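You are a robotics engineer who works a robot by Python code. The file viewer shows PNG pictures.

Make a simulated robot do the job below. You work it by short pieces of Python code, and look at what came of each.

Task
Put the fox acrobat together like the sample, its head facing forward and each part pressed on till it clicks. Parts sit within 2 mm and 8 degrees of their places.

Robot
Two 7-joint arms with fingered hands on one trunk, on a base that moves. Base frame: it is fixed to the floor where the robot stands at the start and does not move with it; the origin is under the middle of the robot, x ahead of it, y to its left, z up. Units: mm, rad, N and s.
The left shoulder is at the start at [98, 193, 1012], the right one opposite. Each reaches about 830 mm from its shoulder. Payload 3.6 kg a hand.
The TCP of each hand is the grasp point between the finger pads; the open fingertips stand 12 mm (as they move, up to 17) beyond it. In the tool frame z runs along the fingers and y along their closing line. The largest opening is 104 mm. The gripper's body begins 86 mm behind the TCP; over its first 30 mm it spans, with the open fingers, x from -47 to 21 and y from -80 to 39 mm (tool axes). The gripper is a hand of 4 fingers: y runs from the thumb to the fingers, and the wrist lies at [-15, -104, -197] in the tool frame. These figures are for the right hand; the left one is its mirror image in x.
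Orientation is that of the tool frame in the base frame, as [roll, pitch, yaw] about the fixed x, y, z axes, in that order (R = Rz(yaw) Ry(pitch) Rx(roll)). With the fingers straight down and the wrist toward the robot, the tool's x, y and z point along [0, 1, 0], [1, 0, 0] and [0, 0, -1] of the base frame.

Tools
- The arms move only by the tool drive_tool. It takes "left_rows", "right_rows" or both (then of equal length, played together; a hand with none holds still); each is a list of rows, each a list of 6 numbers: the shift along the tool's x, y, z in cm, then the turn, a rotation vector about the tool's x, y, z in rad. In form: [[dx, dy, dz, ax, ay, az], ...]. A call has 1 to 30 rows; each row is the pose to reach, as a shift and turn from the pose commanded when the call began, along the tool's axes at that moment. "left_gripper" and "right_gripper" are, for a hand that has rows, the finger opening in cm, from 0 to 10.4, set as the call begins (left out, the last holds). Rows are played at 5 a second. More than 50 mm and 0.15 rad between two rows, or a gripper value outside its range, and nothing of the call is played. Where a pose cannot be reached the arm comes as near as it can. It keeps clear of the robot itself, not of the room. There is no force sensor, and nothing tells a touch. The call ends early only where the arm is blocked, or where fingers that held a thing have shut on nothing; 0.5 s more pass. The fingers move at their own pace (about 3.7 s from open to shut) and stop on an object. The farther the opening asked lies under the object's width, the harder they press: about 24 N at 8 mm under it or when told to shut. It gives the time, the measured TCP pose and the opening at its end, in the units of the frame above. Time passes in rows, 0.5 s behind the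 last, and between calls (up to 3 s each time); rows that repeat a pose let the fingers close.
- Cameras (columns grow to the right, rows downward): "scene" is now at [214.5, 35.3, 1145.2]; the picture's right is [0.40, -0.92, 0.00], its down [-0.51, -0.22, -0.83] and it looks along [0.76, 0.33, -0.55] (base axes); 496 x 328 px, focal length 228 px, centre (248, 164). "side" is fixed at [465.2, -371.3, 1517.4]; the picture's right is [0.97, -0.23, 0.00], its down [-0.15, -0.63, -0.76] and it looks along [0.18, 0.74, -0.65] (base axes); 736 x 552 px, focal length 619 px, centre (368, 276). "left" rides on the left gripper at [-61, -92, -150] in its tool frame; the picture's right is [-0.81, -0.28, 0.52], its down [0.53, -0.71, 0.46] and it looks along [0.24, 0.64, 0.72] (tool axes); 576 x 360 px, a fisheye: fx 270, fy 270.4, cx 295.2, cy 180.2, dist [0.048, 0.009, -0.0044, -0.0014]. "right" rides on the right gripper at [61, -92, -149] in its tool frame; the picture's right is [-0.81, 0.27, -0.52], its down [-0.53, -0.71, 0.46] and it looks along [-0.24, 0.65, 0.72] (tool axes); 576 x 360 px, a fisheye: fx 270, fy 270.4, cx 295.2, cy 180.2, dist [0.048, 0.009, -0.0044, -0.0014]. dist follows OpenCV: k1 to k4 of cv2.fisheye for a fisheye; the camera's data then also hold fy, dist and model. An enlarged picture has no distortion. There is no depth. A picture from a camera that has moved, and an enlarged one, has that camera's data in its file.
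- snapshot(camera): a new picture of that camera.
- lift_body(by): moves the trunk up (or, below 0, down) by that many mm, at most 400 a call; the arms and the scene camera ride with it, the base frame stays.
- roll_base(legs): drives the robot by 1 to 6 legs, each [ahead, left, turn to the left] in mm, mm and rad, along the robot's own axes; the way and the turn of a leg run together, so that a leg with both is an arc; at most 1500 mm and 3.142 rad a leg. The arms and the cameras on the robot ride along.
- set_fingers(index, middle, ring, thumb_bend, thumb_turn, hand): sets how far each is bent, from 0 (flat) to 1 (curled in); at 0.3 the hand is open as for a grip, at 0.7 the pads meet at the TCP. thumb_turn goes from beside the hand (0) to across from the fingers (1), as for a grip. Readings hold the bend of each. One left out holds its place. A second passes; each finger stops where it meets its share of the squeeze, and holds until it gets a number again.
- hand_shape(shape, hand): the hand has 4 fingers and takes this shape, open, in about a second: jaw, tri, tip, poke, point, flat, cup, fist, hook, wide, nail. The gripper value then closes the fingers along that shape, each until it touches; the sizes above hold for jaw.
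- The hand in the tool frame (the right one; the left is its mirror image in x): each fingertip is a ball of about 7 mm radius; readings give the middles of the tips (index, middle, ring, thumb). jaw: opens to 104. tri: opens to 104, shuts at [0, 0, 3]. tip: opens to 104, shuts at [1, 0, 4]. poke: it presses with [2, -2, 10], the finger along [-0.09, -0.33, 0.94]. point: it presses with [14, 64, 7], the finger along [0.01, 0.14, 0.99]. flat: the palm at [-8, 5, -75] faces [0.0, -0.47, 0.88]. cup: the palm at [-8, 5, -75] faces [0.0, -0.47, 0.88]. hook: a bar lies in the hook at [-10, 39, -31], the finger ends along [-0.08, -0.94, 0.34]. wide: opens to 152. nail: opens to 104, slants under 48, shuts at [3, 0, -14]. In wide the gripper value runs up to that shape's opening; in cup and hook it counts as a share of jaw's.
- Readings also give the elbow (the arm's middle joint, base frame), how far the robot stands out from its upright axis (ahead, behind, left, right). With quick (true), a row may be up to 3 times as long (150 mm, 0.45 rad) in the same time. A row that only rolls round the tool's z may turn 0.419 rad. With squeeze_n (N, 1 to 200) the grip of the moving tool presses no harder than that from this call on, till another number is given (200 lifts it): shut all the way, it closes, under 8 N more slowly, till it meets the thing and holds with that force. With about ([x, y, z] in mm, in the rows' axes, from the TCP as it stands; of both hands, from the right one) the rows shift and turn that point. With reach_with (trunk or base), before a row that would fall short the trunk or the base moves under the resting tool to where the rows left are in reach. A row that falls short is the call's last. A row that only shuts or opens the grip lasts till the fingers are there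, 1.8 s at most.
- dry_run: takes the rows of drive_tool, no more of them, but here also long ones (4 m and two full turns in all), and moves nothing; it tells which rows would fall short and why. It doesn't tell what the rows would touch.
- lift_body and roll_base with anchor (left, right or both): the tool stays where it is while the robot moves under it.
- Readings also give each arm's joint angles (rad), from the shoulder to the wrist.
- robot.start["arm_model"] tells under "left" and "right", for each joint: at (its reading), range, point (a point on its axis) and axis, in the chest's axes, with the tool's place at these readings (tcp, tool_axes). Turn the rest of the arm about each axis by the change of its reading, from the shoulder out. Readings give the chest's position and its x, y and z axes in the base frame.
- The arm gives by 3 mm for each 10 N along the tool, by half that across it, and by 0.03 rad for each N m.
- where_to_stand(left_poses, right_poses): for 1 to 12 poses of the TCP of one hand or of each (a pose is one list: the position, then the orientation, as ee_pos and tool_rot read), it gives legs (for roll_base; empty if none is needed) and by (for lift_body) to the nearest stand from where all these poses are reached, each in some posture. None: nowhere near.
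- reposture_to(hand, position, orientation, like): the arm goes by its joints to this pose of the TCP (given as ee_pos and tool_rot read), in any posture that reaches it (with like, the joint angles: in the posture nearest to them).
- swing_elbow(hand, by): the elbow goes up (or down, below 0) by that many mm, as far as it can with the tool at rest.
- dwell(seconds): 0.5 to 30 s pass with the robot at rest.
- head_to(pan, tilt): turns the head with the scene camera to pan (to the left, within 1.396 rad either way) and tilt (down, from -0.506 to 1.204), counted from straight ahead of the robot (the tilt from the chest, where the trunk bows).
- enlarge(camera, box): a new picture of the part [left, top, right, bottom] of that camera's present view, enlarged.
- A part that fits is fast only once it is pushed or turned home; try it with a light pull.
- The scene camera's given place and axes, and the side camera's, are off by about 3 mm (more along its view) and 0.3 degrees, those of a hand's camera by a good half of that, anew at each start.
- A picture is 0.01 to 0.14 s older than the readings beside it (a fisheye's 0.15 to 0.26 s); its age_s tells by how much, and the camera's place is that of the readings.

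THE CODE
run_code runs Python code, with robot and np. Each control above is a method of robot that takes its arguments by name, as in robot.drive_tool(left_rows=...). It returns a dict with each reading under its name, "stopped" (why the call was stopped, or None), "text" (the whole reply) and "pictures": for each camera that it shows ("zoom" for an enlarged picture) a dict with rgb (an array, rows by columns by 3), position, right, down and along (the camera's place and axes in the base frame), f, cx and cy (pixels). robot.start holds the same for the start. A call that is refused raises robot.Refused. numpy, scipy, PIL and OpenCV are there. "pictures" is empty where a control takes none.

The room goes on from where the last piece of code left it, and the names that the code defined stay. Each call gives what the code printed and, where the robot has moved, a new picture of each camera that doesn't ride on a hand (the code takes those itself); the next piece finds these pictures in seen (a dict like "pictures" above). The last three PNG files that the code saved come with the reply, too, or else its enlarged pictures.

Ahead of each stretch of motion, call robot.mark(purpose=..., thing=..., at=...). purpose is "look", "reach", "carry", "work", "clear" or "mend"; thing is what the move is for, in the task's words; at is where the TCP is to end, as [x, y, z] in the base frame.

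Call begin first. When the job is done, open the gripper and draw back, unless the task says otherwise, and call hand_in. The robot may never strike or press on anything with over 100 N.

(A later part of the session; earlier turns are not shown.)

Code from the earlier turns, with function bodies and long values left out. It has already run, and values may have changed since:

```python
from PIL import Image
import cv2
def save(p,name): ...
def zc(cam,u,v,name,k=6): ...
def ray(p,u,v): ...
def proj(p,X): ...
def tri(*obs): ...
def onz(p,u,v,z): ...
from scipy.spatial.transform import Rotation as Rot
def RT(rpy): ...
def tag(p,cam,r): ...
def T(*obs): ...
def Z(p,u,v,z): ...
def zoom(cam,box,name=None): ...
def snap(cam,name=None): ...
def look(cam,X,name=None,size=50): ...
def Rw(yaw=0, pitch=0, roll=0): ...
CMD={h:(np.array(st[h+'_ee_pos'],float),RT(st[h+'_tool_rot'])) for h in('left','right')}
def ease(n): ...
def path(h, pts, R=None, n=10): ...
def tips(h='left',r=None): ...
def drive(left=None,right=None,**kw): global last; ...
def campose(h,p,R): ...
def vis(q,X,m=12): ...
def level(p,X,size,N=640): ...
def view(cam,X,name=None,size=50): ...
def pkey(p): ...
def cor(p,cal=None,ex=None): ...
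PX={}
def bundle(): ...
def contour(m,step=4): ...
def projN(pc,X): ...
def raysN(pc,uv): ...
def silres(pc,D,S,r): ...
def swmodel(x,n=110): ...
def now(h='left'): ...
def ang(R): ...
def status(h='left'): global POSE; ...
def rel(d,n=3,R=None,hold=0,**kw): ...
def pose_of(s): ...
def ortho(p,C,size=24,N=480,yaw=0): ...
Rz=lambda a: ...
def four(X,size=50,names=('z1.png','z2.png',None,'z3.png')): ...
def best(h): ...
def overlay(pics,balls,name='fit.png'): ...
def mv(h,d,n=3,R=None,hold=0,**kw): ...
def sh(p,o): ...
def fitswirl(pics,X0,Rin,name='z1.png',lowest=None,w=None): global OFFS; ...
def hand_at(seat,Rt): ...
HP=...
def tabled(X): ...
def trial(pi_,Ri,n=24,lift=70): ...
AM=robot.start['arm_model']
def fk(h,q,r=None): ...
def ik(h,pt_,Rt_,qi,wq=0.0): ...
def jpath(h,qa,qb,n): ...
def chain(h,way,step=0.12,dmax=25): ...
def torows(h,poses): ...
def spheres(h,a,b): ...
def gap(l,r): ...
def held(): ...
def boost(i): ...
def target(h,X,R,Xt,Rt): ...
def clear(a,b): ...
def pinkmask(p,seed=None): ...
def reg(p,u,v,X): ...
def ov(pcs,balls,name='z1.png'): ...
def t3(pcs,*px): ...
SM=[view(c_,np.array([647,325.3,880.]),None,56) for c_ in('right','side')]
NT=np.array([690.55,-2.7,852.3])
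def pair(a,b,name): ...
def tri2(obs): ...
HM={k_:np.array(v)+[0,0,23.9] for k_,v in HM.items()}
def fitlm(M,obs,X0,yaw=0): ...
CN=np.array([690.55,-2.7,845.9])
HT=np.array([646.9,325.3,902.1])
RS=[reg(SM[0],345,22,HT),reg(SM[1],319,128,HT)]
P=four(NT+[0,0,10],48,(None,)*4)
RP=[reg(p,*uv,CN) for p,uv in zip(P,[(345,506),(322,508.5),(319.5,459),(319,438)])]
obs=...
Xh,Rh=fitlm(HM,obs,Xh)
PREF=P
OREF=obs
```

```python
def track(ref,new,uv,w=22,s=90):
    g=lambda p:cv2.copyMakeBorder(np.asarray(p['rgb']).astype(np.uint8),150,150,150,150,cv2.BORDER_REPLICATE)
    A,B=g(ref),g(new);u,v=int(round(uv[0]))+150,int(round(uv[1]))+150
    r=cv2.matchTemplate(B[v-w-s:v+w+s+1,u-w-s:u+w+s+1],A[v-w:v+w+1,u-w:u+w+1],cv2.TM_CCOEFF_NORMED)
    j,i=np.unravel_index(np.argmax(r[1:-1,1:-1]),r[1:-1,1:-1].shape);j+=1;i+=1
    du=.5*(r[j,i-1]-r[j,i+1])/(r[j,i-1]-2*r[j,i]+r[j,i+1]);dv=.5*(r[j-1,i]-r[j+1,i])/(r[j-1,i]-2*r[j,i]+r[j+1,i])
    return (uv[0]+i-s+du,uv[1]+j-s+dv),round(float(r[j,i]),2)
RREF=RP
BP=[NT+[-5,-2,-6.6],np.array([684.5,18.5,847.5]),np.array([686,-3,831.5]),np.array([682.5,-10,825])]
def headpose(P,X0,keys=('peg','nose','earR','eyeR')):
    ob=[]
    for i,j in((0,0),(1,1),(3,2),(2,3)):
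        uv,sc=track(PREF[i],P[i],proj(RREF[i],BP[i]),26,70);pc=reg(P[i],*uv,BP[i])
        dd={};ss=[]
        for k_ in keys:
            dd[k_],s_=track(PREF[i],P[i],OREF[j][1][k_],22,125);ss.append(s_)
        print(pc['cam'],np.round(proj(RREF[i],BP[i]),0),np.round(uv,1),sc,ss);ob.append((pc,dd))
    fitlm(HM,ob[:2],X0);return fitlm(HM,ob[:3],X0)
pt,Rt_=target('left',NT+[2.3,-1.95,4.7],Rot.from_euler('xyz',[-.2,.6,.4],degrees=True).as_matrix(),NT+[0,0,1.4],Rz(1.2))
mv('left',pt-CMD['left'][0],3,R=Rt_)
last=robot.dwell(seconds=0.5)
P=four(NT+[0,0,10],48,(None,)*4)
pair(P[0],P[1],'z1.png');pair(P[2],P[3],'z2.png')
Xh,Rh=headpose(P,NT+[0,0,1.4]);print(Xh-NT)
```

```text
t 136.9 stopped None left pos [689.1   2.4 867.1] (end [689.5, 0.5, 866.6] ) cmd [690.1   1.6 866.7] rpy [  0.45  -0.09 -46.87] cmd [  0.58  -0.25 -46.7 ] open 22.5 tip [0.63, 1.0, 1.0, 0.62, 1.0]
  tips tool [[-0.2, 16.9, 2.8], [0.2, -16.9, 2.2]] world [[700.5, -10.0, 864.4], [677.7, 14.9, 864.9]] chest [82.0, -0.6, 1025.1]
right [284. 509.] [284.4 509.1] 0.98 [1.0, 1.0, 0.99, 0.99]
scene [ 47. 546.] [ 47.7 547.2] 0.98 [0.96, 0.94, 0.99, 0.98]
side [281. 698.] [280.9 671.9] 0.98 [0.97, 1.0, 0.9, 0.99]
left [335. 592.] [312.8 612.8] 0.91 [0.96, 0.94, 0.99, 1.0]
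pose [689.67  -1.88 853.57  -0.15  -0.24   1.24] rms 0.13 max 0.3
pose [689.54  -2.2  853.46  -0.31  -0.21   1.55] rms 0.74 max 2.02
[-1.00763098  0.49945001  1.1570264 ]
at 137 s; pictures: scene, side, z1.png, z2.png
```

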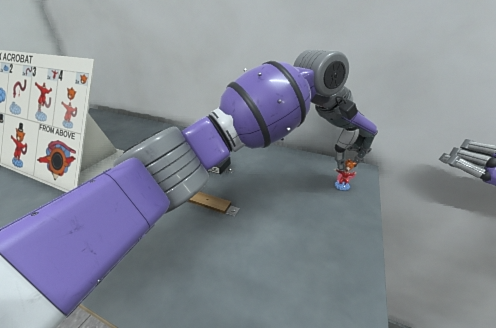

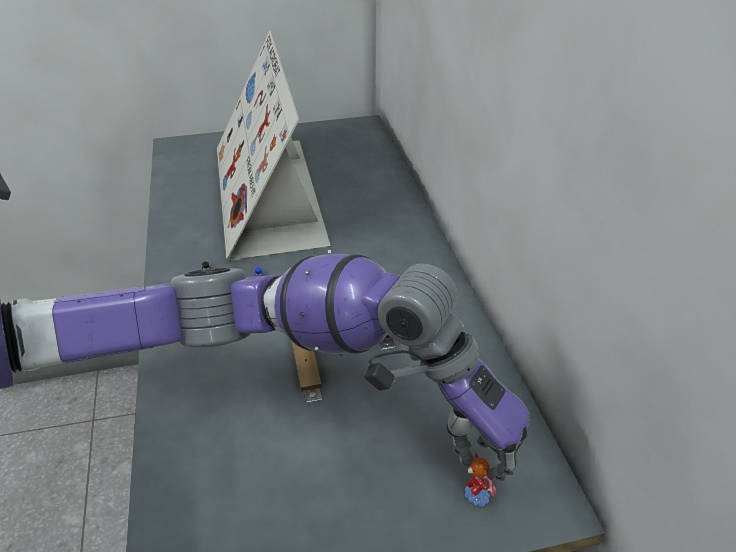

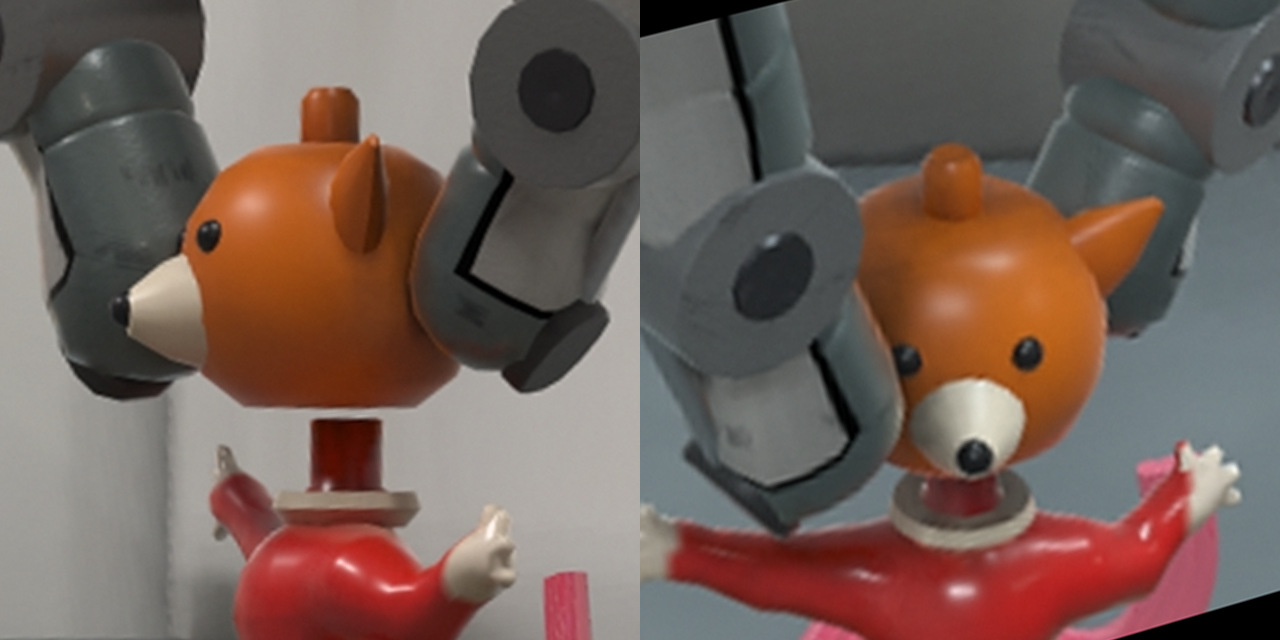

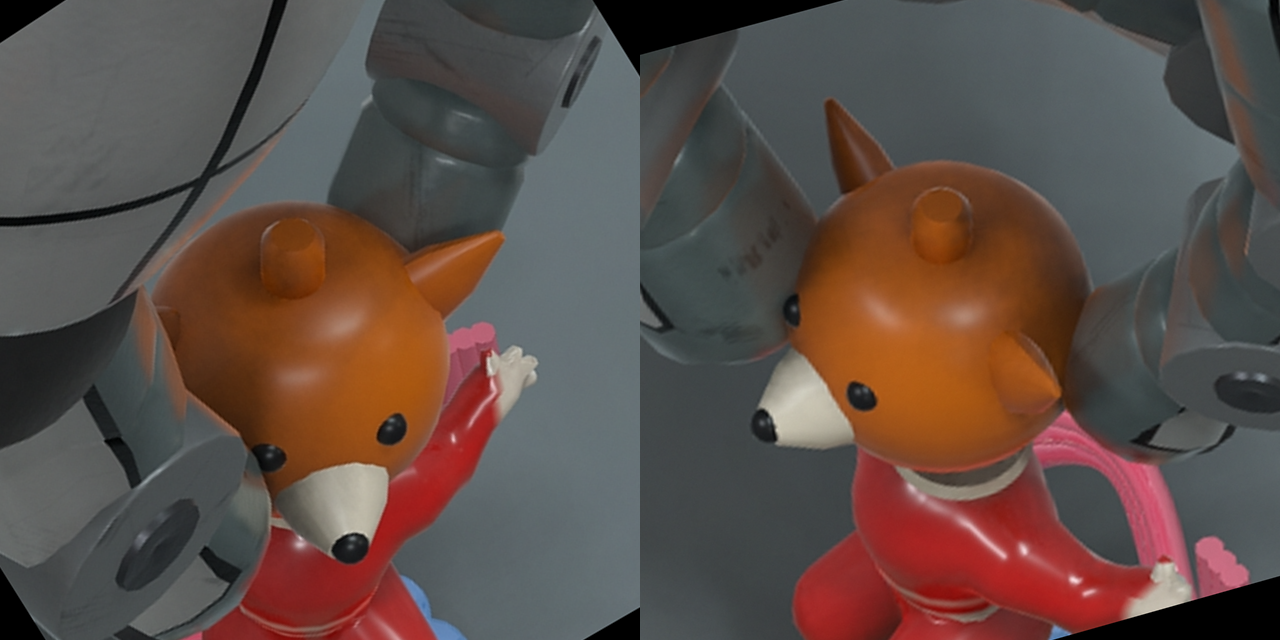

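```python
BP[3]=np.array([697.9,-20.5,846.]);BP[2]=BP[3]
def hp():
    global last,P,Xh,Rh
    last=robot.dwell(seconds=0.5)
    P=four(NT+[0,0,10],48,(None,)*4)
    pair(P[0],P[1],'z1.png');pair(P[2],P[3],'z2.png')
    Xh,Rh=headpose(P,NT+[0,0,1.4]);print(Xh-NT)
mv('left',[.7,-.55,-.1],1);hp()
```

```text
t 137.7 stopped None left pos [689.1   2.7 867.1] (end [689.6, 0.7, 866.5] ) cmd [690.8   1.  866.6] rpy [  0.43  -0.07 -46.86] cmd [  0.58  -0.25 -46.7 ] open 22.5 tip [0.63, 1.0, 1.0, 0.62, 1.0]
  tips tool [[-0.2, 16.9, 2.8], [0.2, -16.9, 2.2]] world [[700.6, -9.8, 864.3], [677.7, 15.2, 864.9]] chest [82.0, -0.6, 1025.1]
right [284. 509.] [284.2 508.5] 0.98 [1.0, 1.0, 0.99, 0.99]
scene [ 47. 546.] [ 47.7 547.2] 0.99 [0.96, 0.93, 0.99, 0.99]
side [526. 562.] [525.7 562. ] 1.0 [0.96, 0.99, 0.9, 1.0]
left [508. 342.] [485.3 356.9] 0.94 [0.97, 0.94, 1.0, 0.99]
pose [689.68  -1.96 853.58  -0.17  -0.22   1.25] rms 0.13 max 0.31
pose [689.73  -1.87 853.64   0.21  -0.35   1.31] rms 0.13 max 0.27
[-0.82233306  0.82645446  1.34420881]
at 138 s; pictures: scene, side, z1.png, z2.png
```

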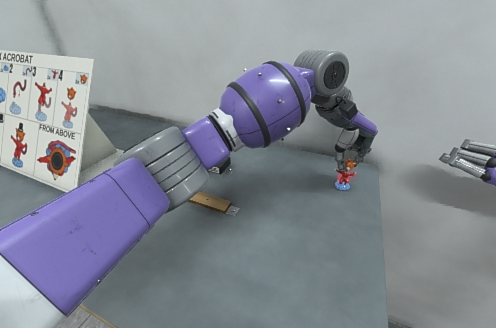

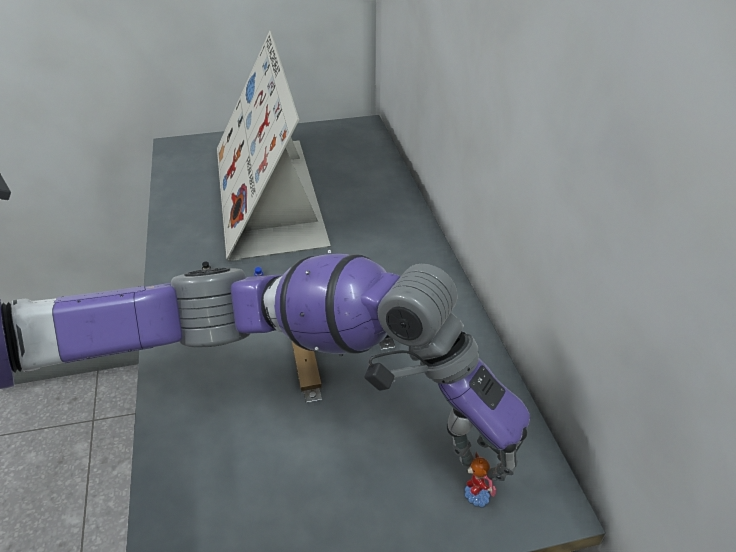

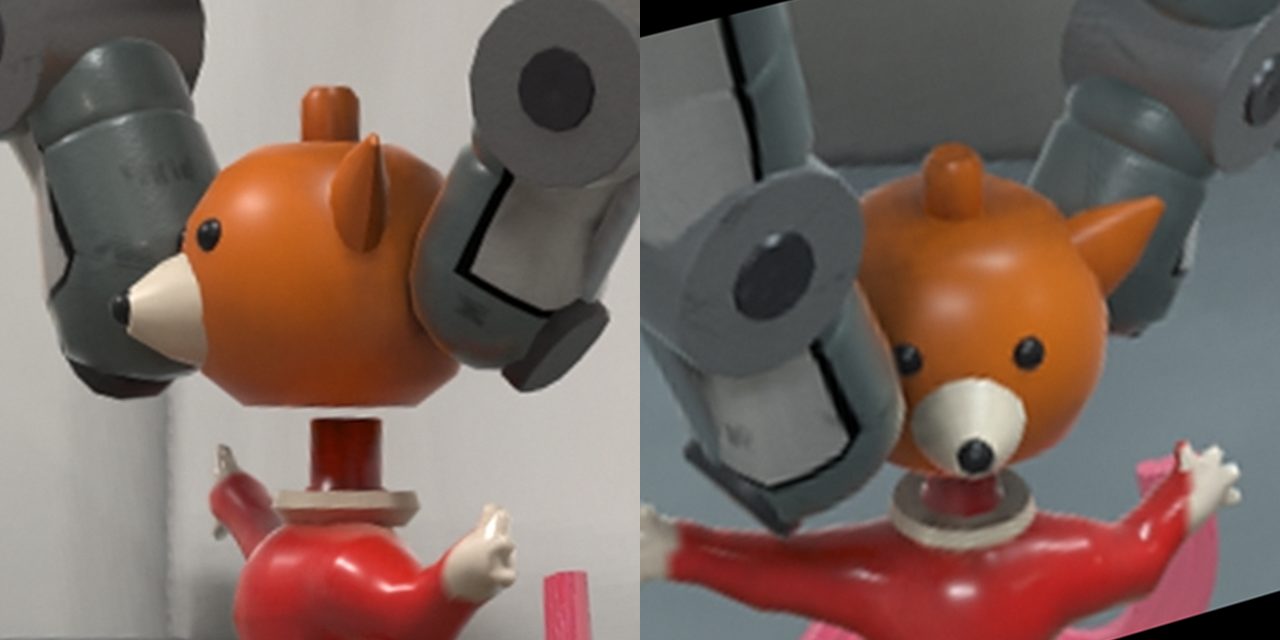

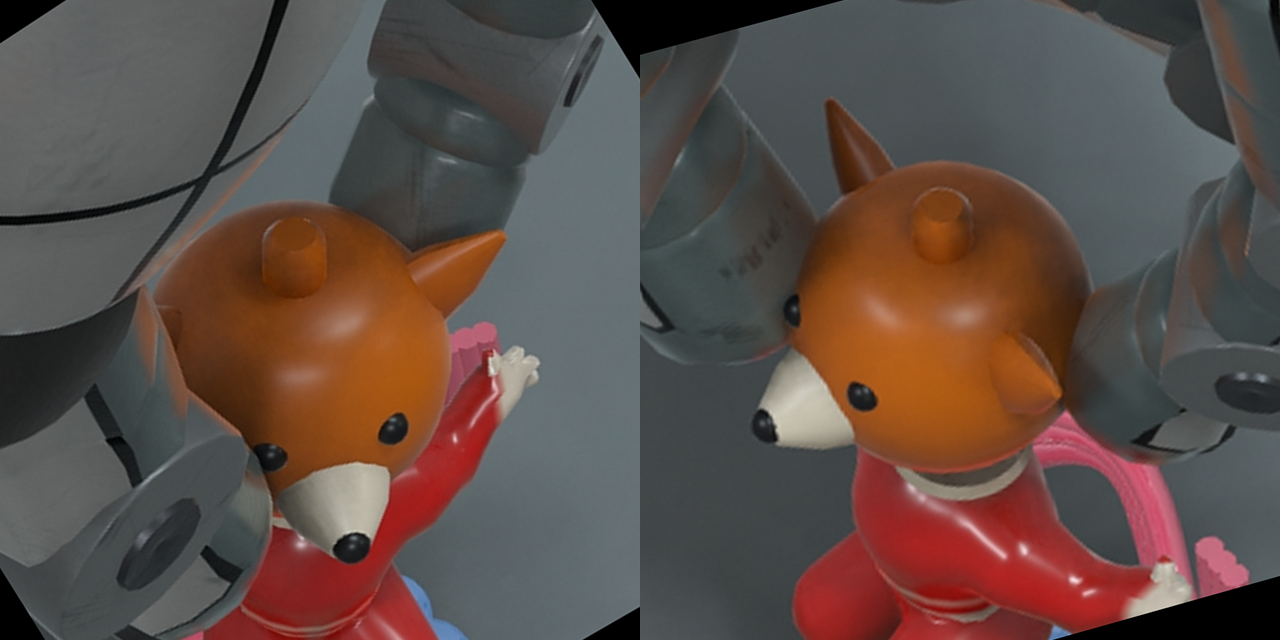

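```python
mv('left',[.55,-.4,0],1);hp()
```

```text
t 138.6 stopped None left pos [691.8   0.1 866.8] (end [690.3, 0.9, 865.6] ) cmd [691.3   0.6 866.6] rpy [  0.25  -0.02 -46.8 ] cmd [  0.58  -0.25 -46.7 ] open 22.5 tip [0.63, 1.0, 1.0, 0.62, 1.0]
  tips tool [[-0.2, 16.9, 2.8], [0.2, -16.9, 2.2]] world [[703.3, -12.4, 864.0], [680.4, 12.5, 864.6]] chest [82.1, -0.6, 1025.1]
right [284. 509.] [284.5 508.4] 0.99 [1.0, 1.0, 0.99, 0.99]
scene [ 47. 546.] [ 47.2 546.9] 0.99 [0.98, 0.96, 0.99, 0.99]
side [526. 562.] [525.6 562. ] 1.0 [0.97, 1.0, 0.9, 0.99]
left [508. 342.] [509.4 338.6] 0.95 [0.95, 0.94, 1.0, 0.99]
pose [690.99  -2.61 853.58  -0.27  -0.2    1.12] rms 0.13 max 0.29
pose [691.06  -2.5  853.65   0.12  -0.4    1.24] rms 0.13 max 0.24
[0.51226629 0.19718297 1.3524248 ]
at 139 s; pictures: scene, side, z1.png, z2.png
```

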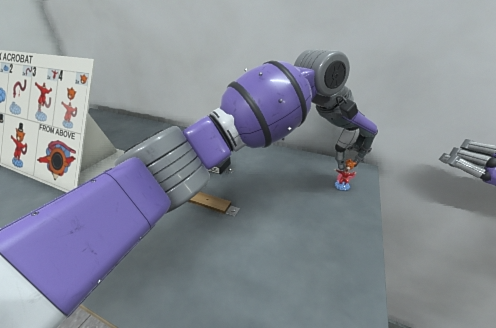

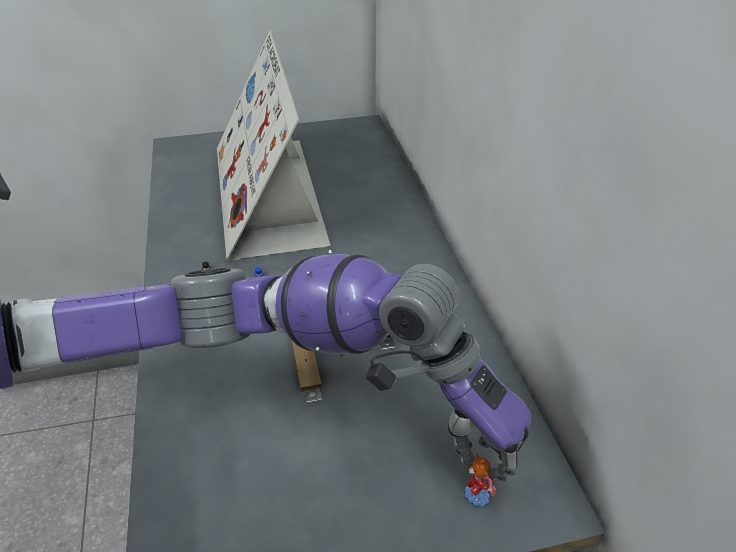

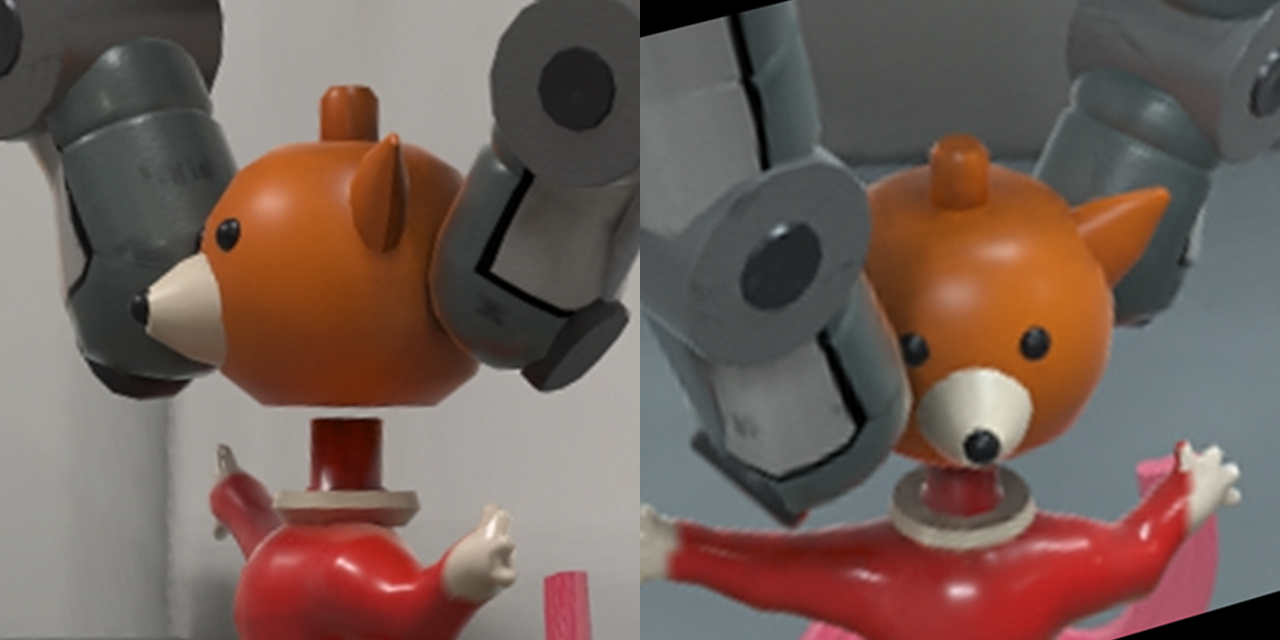

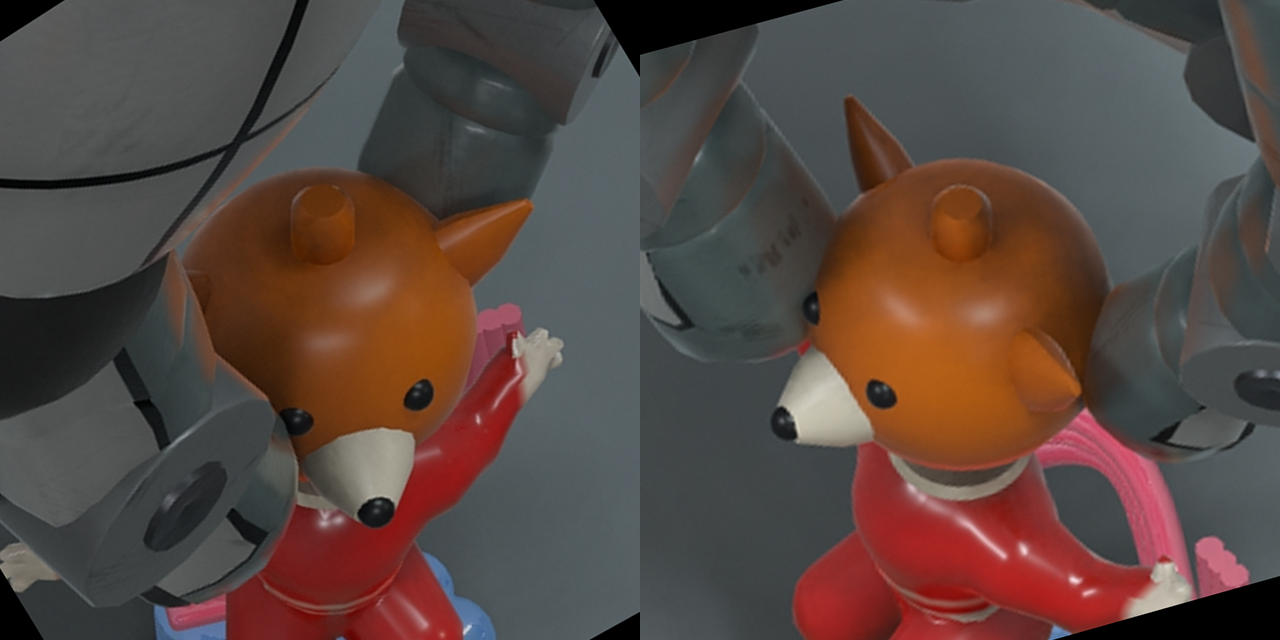

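```python
mv('left',[-.1,-.1,-3.0],3);hp()
```

```text
t 140.0 stopped None left pos [691.7   0.  863.8] (end [692.1, -0.5, 863.5] ) cmd [691.2   0.5 863.6] rpy [  0.45  -0.04 -46.86] cmd [  0.58  -0.25 -46.7 ] open 22.5 tip [0.63, 1.0, 1.0, 0.62, 1.0]
  tips tool [[-0.2, 16.9, 2.8], [0.2, -16.9, 2.2]] world [[703.1, -12.4, 861.1], [680.3, 12.5, 861.6]] chest [82.0, -0.6, 1025.1]
right [284. 509.] [283.5 508.5] 0.92 [1.0, 1.0, 0.98, 0.99]
scene [ 47. 546.] [ 47.6 547.4] 0.97 [0.97, 0.94, 0.99, 0.99]
side [526. 562.] [525.6 562. ] 1.0 [0.96, 1.0, 0.92, 0.99]
left [508. 342.] [503.8 344.8] 0.93 [0.95, 0.94, 1.0, 0.99]
pose [691.06  -2.62 850.51  -0.37  -0.19   1.11] rms 0.14 max 0.3
pose [691.11  -2.52 850.58   0.13  -0.36   1.14] rms 0.14 max 0.28
[ 0.56269101  0.17615817 -1.71783874]
at 141 s; pictures: scene, side, z1.png, z2.png
```

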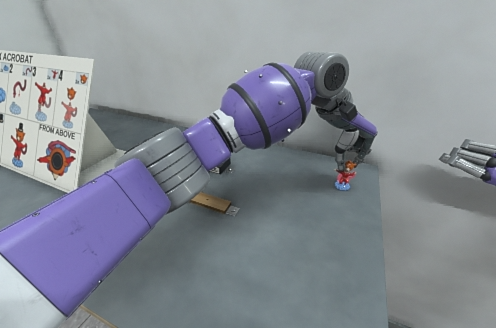

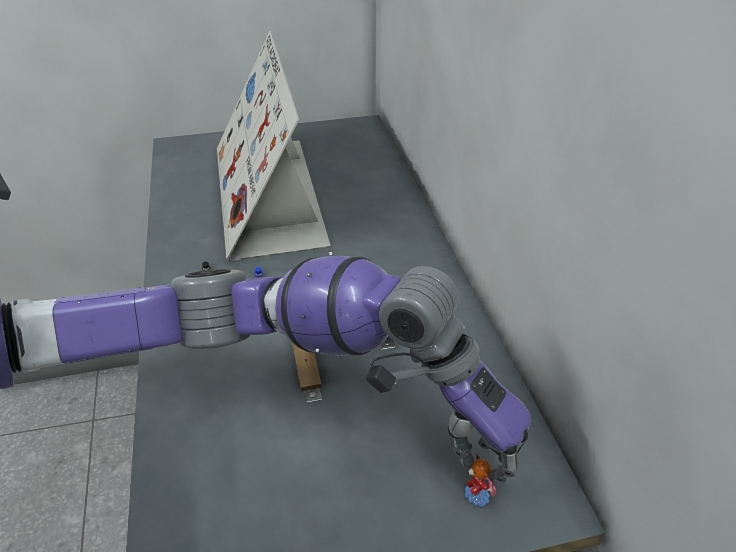

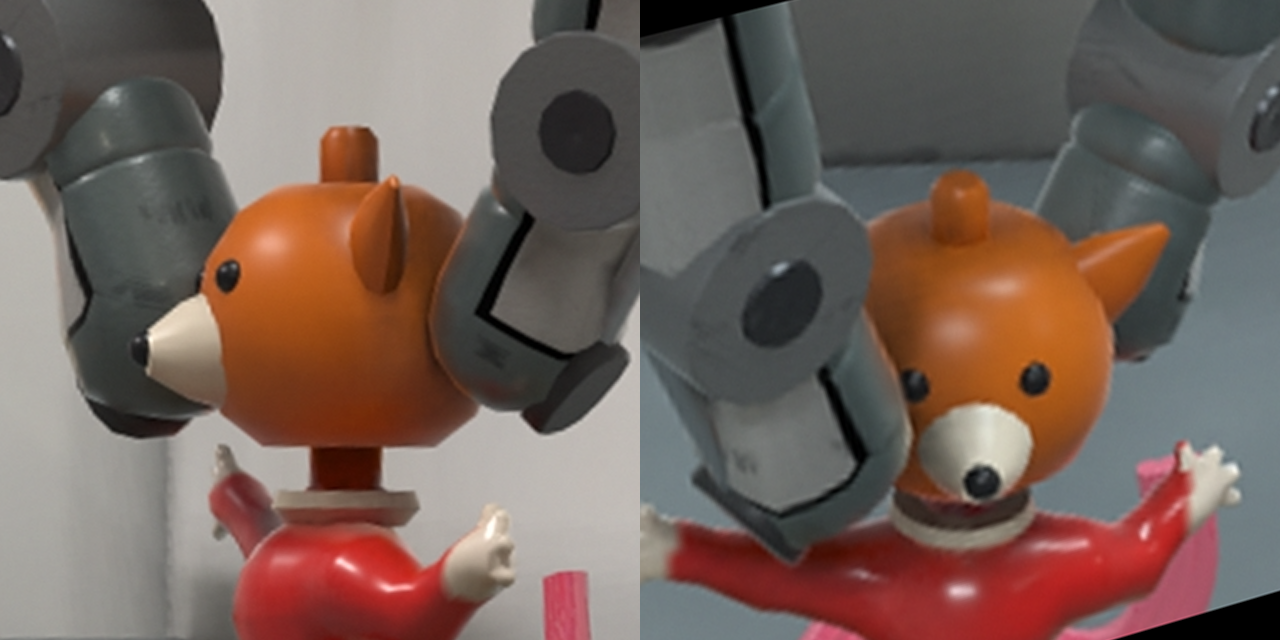

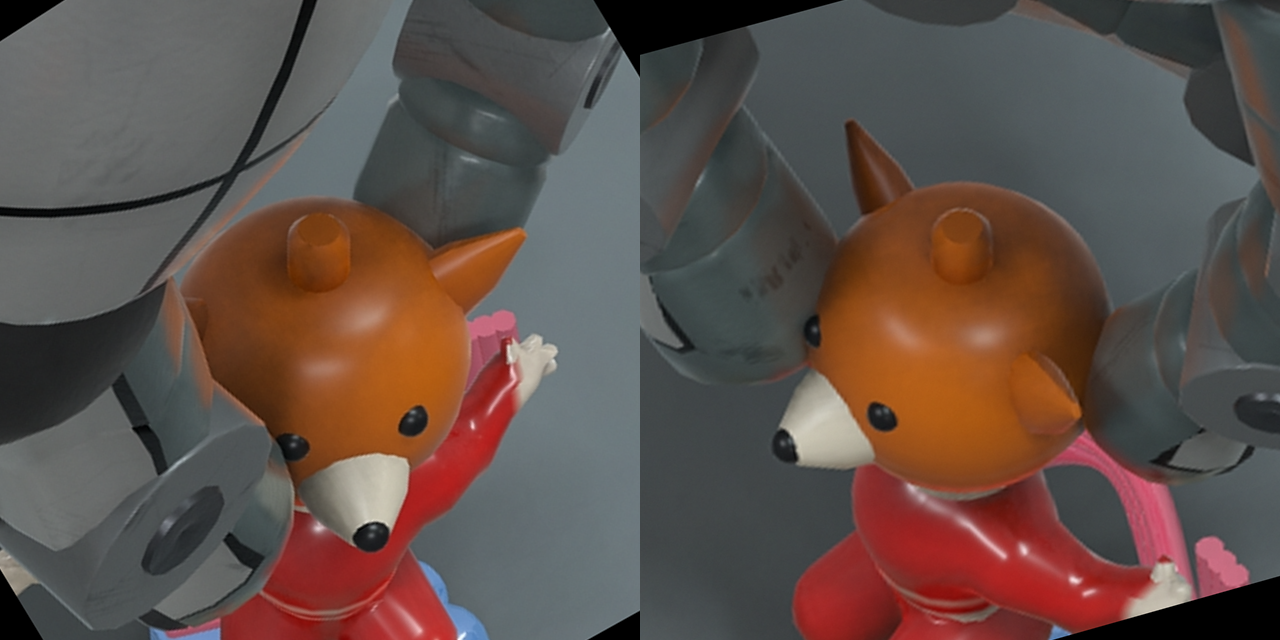

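```python
robot.mark(purpose='work',thing='head',at=(CMD['left'][0]+[0,0,-6.8]).tolist())
mv('left',[-.2,0,-6.8],5,squeeze_n=8);hp()
view('right',NT+[0,0,-14],'z3.png',90);
```

```text
t 141.8 stopped None left pos [691.1   0.2 859.5] (end [689.8, 0.2, 858.8] ) cmd [691.    0.5 856.8] rpy [  0.47  -0.28 -46.82] cmd [  0.58  -0.25 -46.7 ] open 21.6 tip [0.63, 1.0, 1.0, 0.63, 1.0]
  tips tool [[-0.3, 17.7, 2.3], [0.0, -16.4, 2.1]] world [[703.0, -12.9, 857.3], [679.9, 12.2, 857.3]] chest [81.8, -0.6, 1025.2]
right [284. 509.] [349.3 441.5] 0.67 [0.71, 0.9, 0.64, 0.58]
scene [ 47. 546.] [ 53.1 549.8] 0.9 [0.67, 0.64, 0.85, 0.59]
side [526. 562.] [529.1 565.3] 0.97 [0.93, 0.99, 0.97, 0.99]
left [508. 342.] [501.3 351.1] 0.93 [0.94, 0.93, 0.99, 0.98]
pose [680.07  -1.9  849.31   4.22  26.03   4.75] rms 3.56 max 6.84
pose [689.73  -1.56 847.63   3.96   1.12   4.75] rms 3.71 max 7.97
[-0.81903137  1.13528941 -4.67287038]
at 142 s; pictures: scene, side, z1.png, z2.png, z3.png
```

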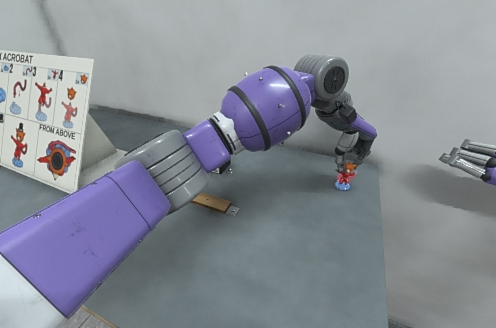

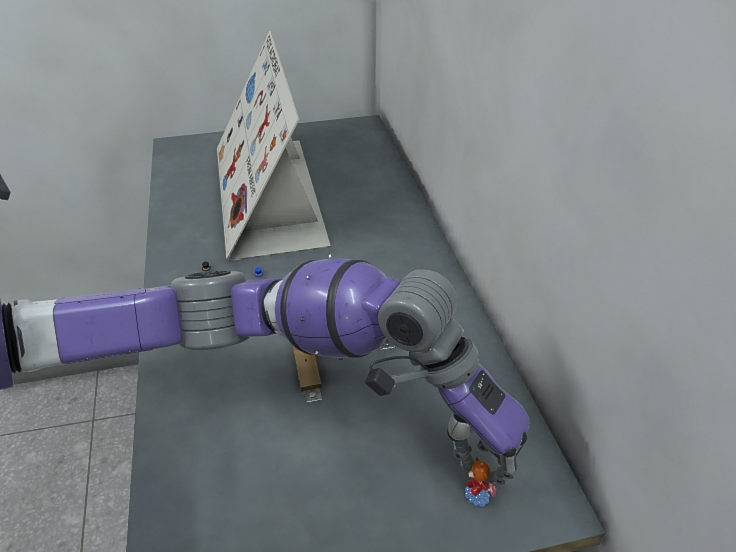

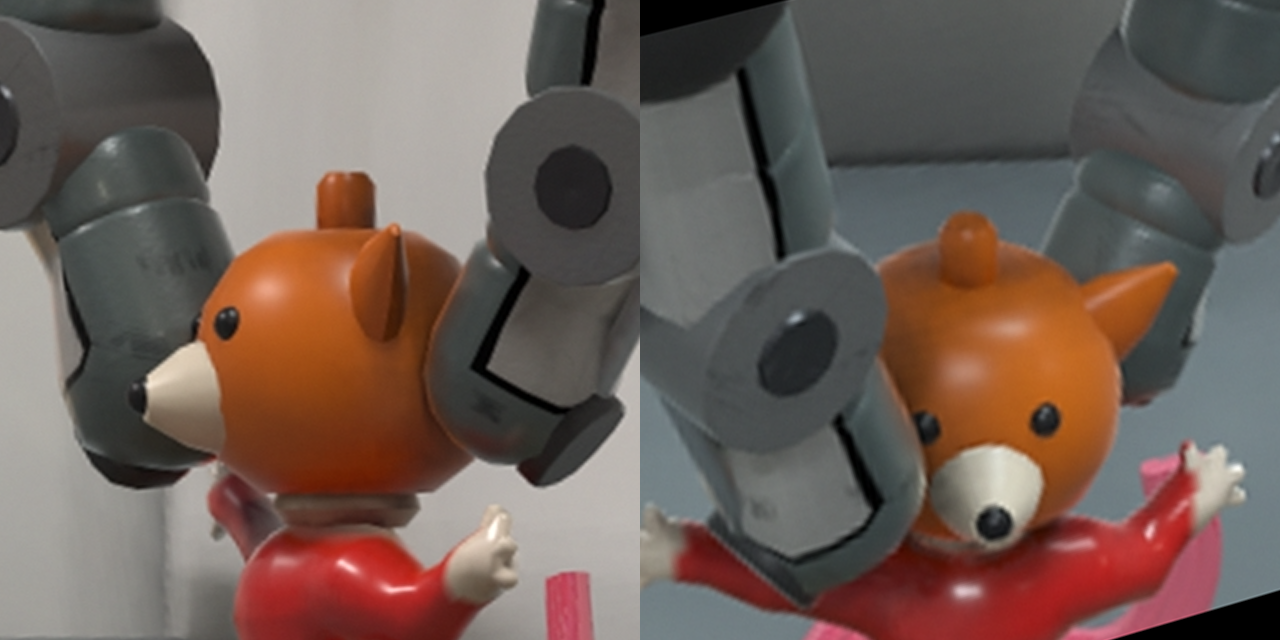

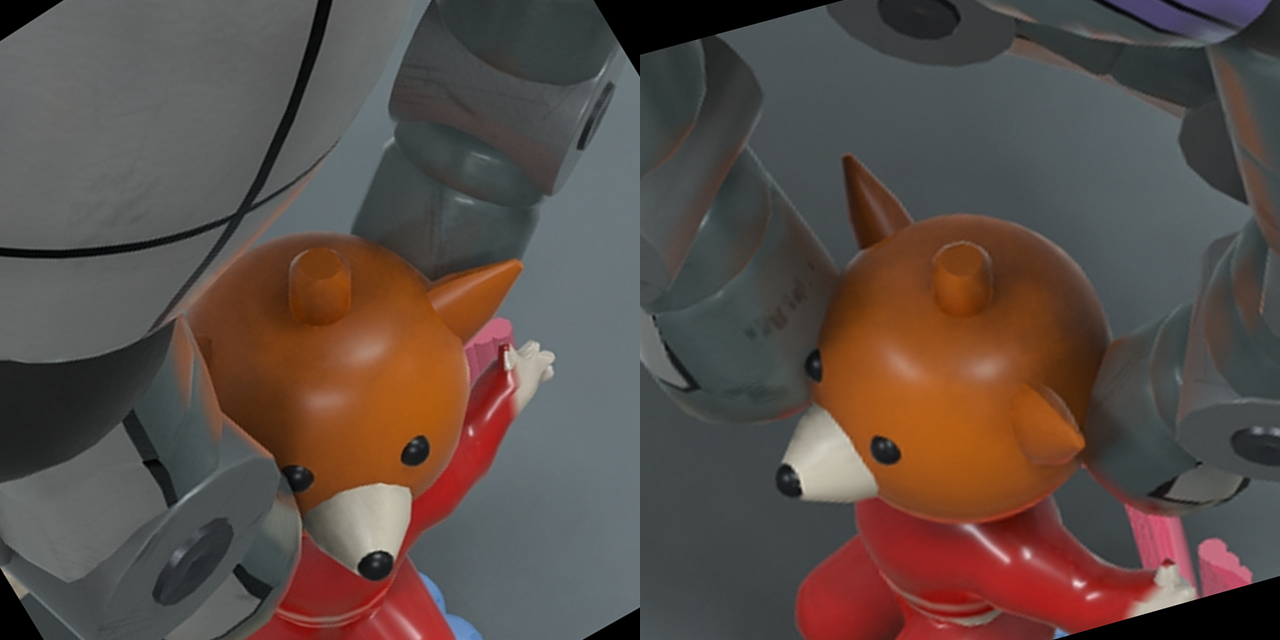

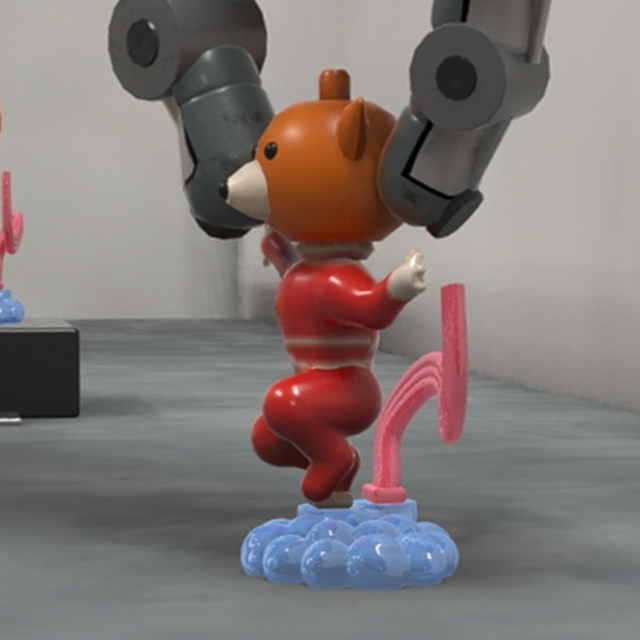

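```python
robot.mark(purpose='work',thing='head',at=(CMD['left'][0]+[0,0,6.8]).tolist())
mv('left',[0,0,6.8],4,squeeze_n=6)
last=robot.dwell(seconds=0.5)
view('right',NT+[0,0,-14],'z1.png',90);
HA=np.array([380.7,529.8,811.7])
K=[view(c_,HA-[0,0,5],None,40) for c_ in('right','scene','side')]
Image.fromarray(np.hstack([g['rgb'] for g in K])).save('z2.png')
```

```text
t 143.6 stopped None left pos [690.4  -0.5 864.6] (end [690.1, 0.4, 865.0] ) cmd [691.    0.5 863.6] rpy [  0.43  -0.11 -46.86] cmd [  0.58  -0.25 -46.7 ] open 21.6 tip [0.62, 1.0, 1.0, 0.63, 1.0]
  tips tool [[-0.3, 17.7, 2.3], [0.0, -16.4, 2.1]] world [[702.3, -13.6, 862.4], [679.2, 11.5, 862.5]] chest [82.0, -0.6, 1025.1]
at 144 s; pictures: scene, side, z1.png, z2.png
```

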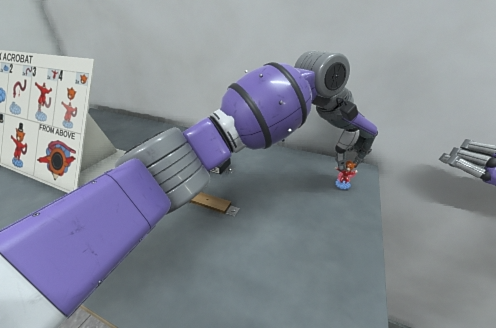

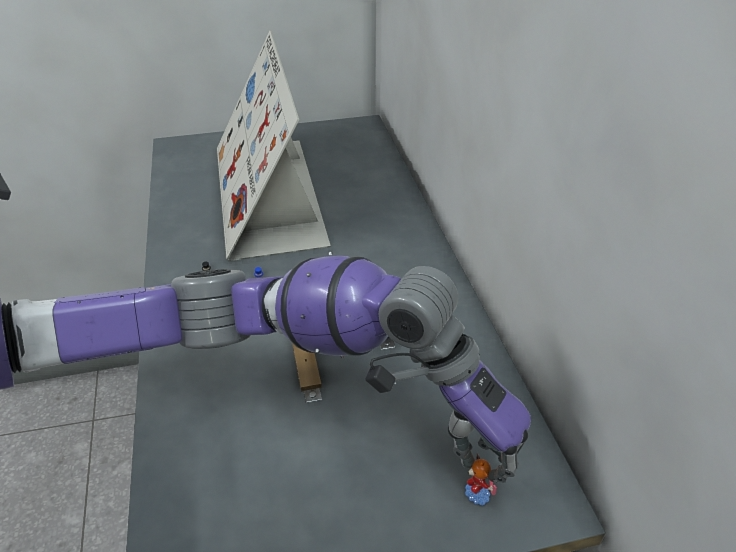

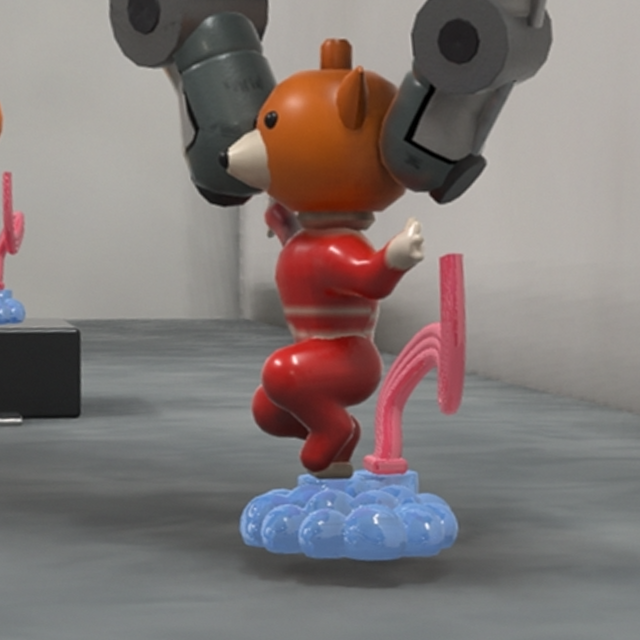

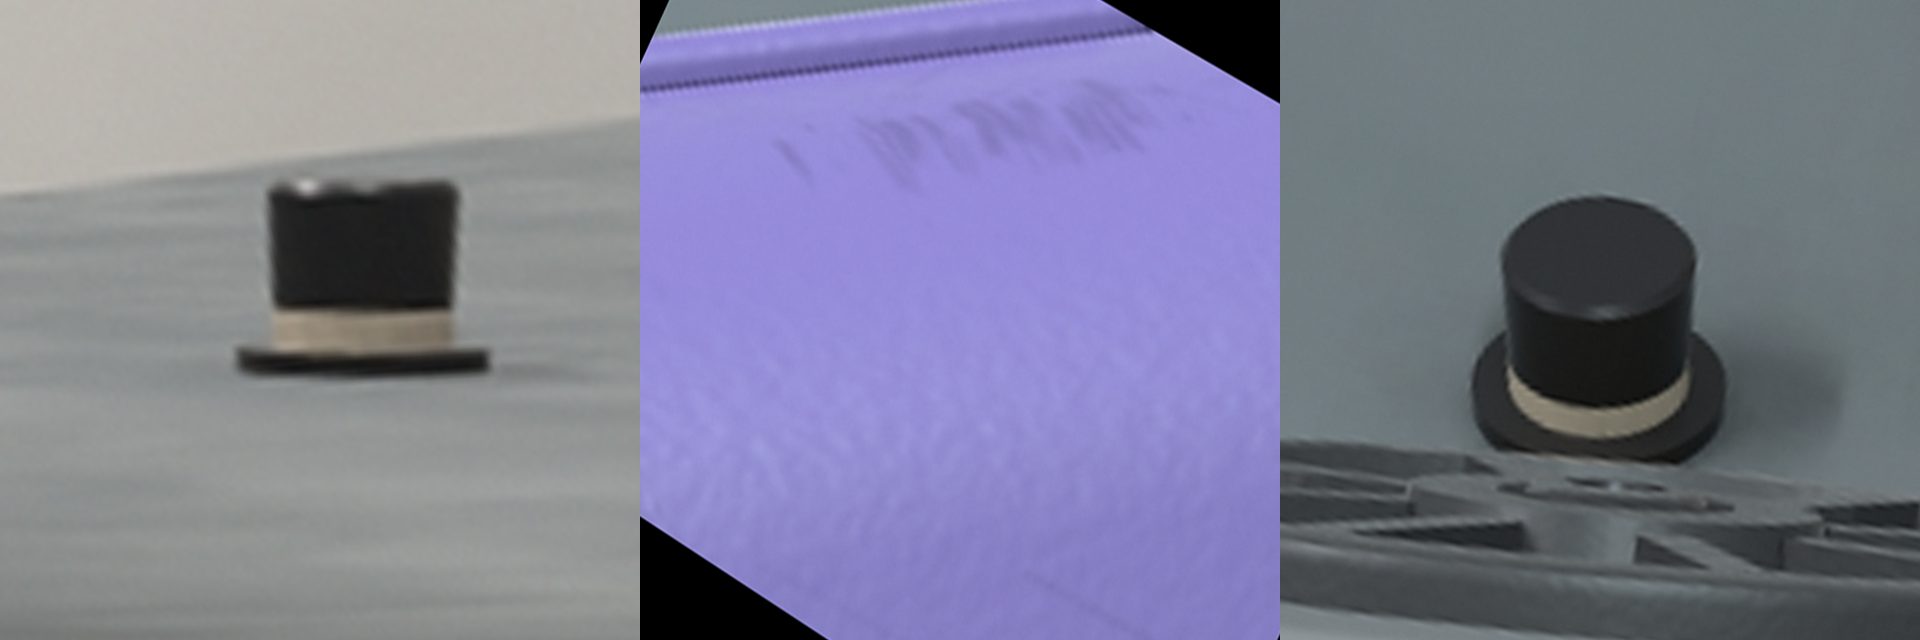

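```python
print(HP)
print(PX if isinstance(PX,dict) else np.round(PX,1))
sp=robot.start['pictures']
Image.fromarray(cv2.resize(np.asarray(sp['scene']['rgb']).astype(np.uint8),None,fx=3,fy=3,interpolation=cv2.INTER_CUBIC)).save('z1.png')
Image.fromarray(cv2.resize(np.asarray(sp['side']['rgb']).astype(np.uint8),None,fx=2,fy=2,interpolation=cv2.INTER_CUBIC)).save('z2.png')
print(last['left_joint angles'],AM['left']['range'])
```

```text
{'cam': ((61, -92, -149), 0), 'camback': ((64, -100, -158), 18), 'j7': ((-15, -71, -153), 38), 'j6': ((-15, -104, -197), 45), 'thenar': ((8, -40, -75), 18), 'thMCP': ((5, -33, -42), 13), 'thIP': ((3, -28, -16), 12), 'ixDIP': ((4, 22, -20), 10), 'ixPIP': ((5, 28, -40), 11), 'ixMCP': ((10, 25, -85), 12), 'palm': ((21, -50, -100), 0), 'base': ((0, -50, -120), 30), 'ring': ((-32, 10, -38), 14), 'hypo': ((-35, 0, -100), 16)}
{'nose': array([505.50395477,  80.45989012, 807.05094255]), 'earR': array([512.68608174, 101.42723405, 818.6642131 ]), 'earL': array([526.51913011,  73.28070231, 818.66975025]), 'hpeg': array([519.57370022,  87.5594434 , 823.88669829]), 'eyeL': array([512.57822631,  78.83775337, 812.32816201]), 'sockS': array([706.52726088,   5.78320719, 808.67736415]), 'sockB': array([697.35621913,   2.2712326 , 808.60742768]), 'swtip': array([521.307     , 232.49618368, 840.65693775]), 'hattop': array([380.72480428, 529.84540798, 811.70314317]), 'rackFL': array([505.72476701, 421.08881145, 810.04896772]), 'rackBL': array([535.49170798, 420.6133158 , 810.12160033]), 'neck': array([519.62397367, 383.60898206, 854.03600116]), 'shat': array([646.92453383, 325.25430241, 902.11620351]), 'snose': array([631.09633919, 324.89935683, 878.880124  ]), 'rackFR': array([503.56083907, 211.87034382, 809.96603391]), 'rackBR': array([533.35564671, 211.47270956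, 810.08213325]), 'screw1': array([518.4899041 , 199.69850665, 804.51332097]), 'screw2': array([649.06697567, 273.1424793 , 804.49708738]), 'blkFR': array([622.07542683, 286.411114  , 823.38750897])}
[2.018, 0.232, -0.96, 1.086, 1.173, -1.309, -0.119] [[-1.15192, 2.96706], [-0.40143, 2.56563], [-2.56563, 2.56563], [0.03491, 2.51327], [-2.86234, 2.86234], [-2.00713, 2.00713], [-3.00197, 3.00197]]
at 144 s; pictures: z1.png, z2.png
```

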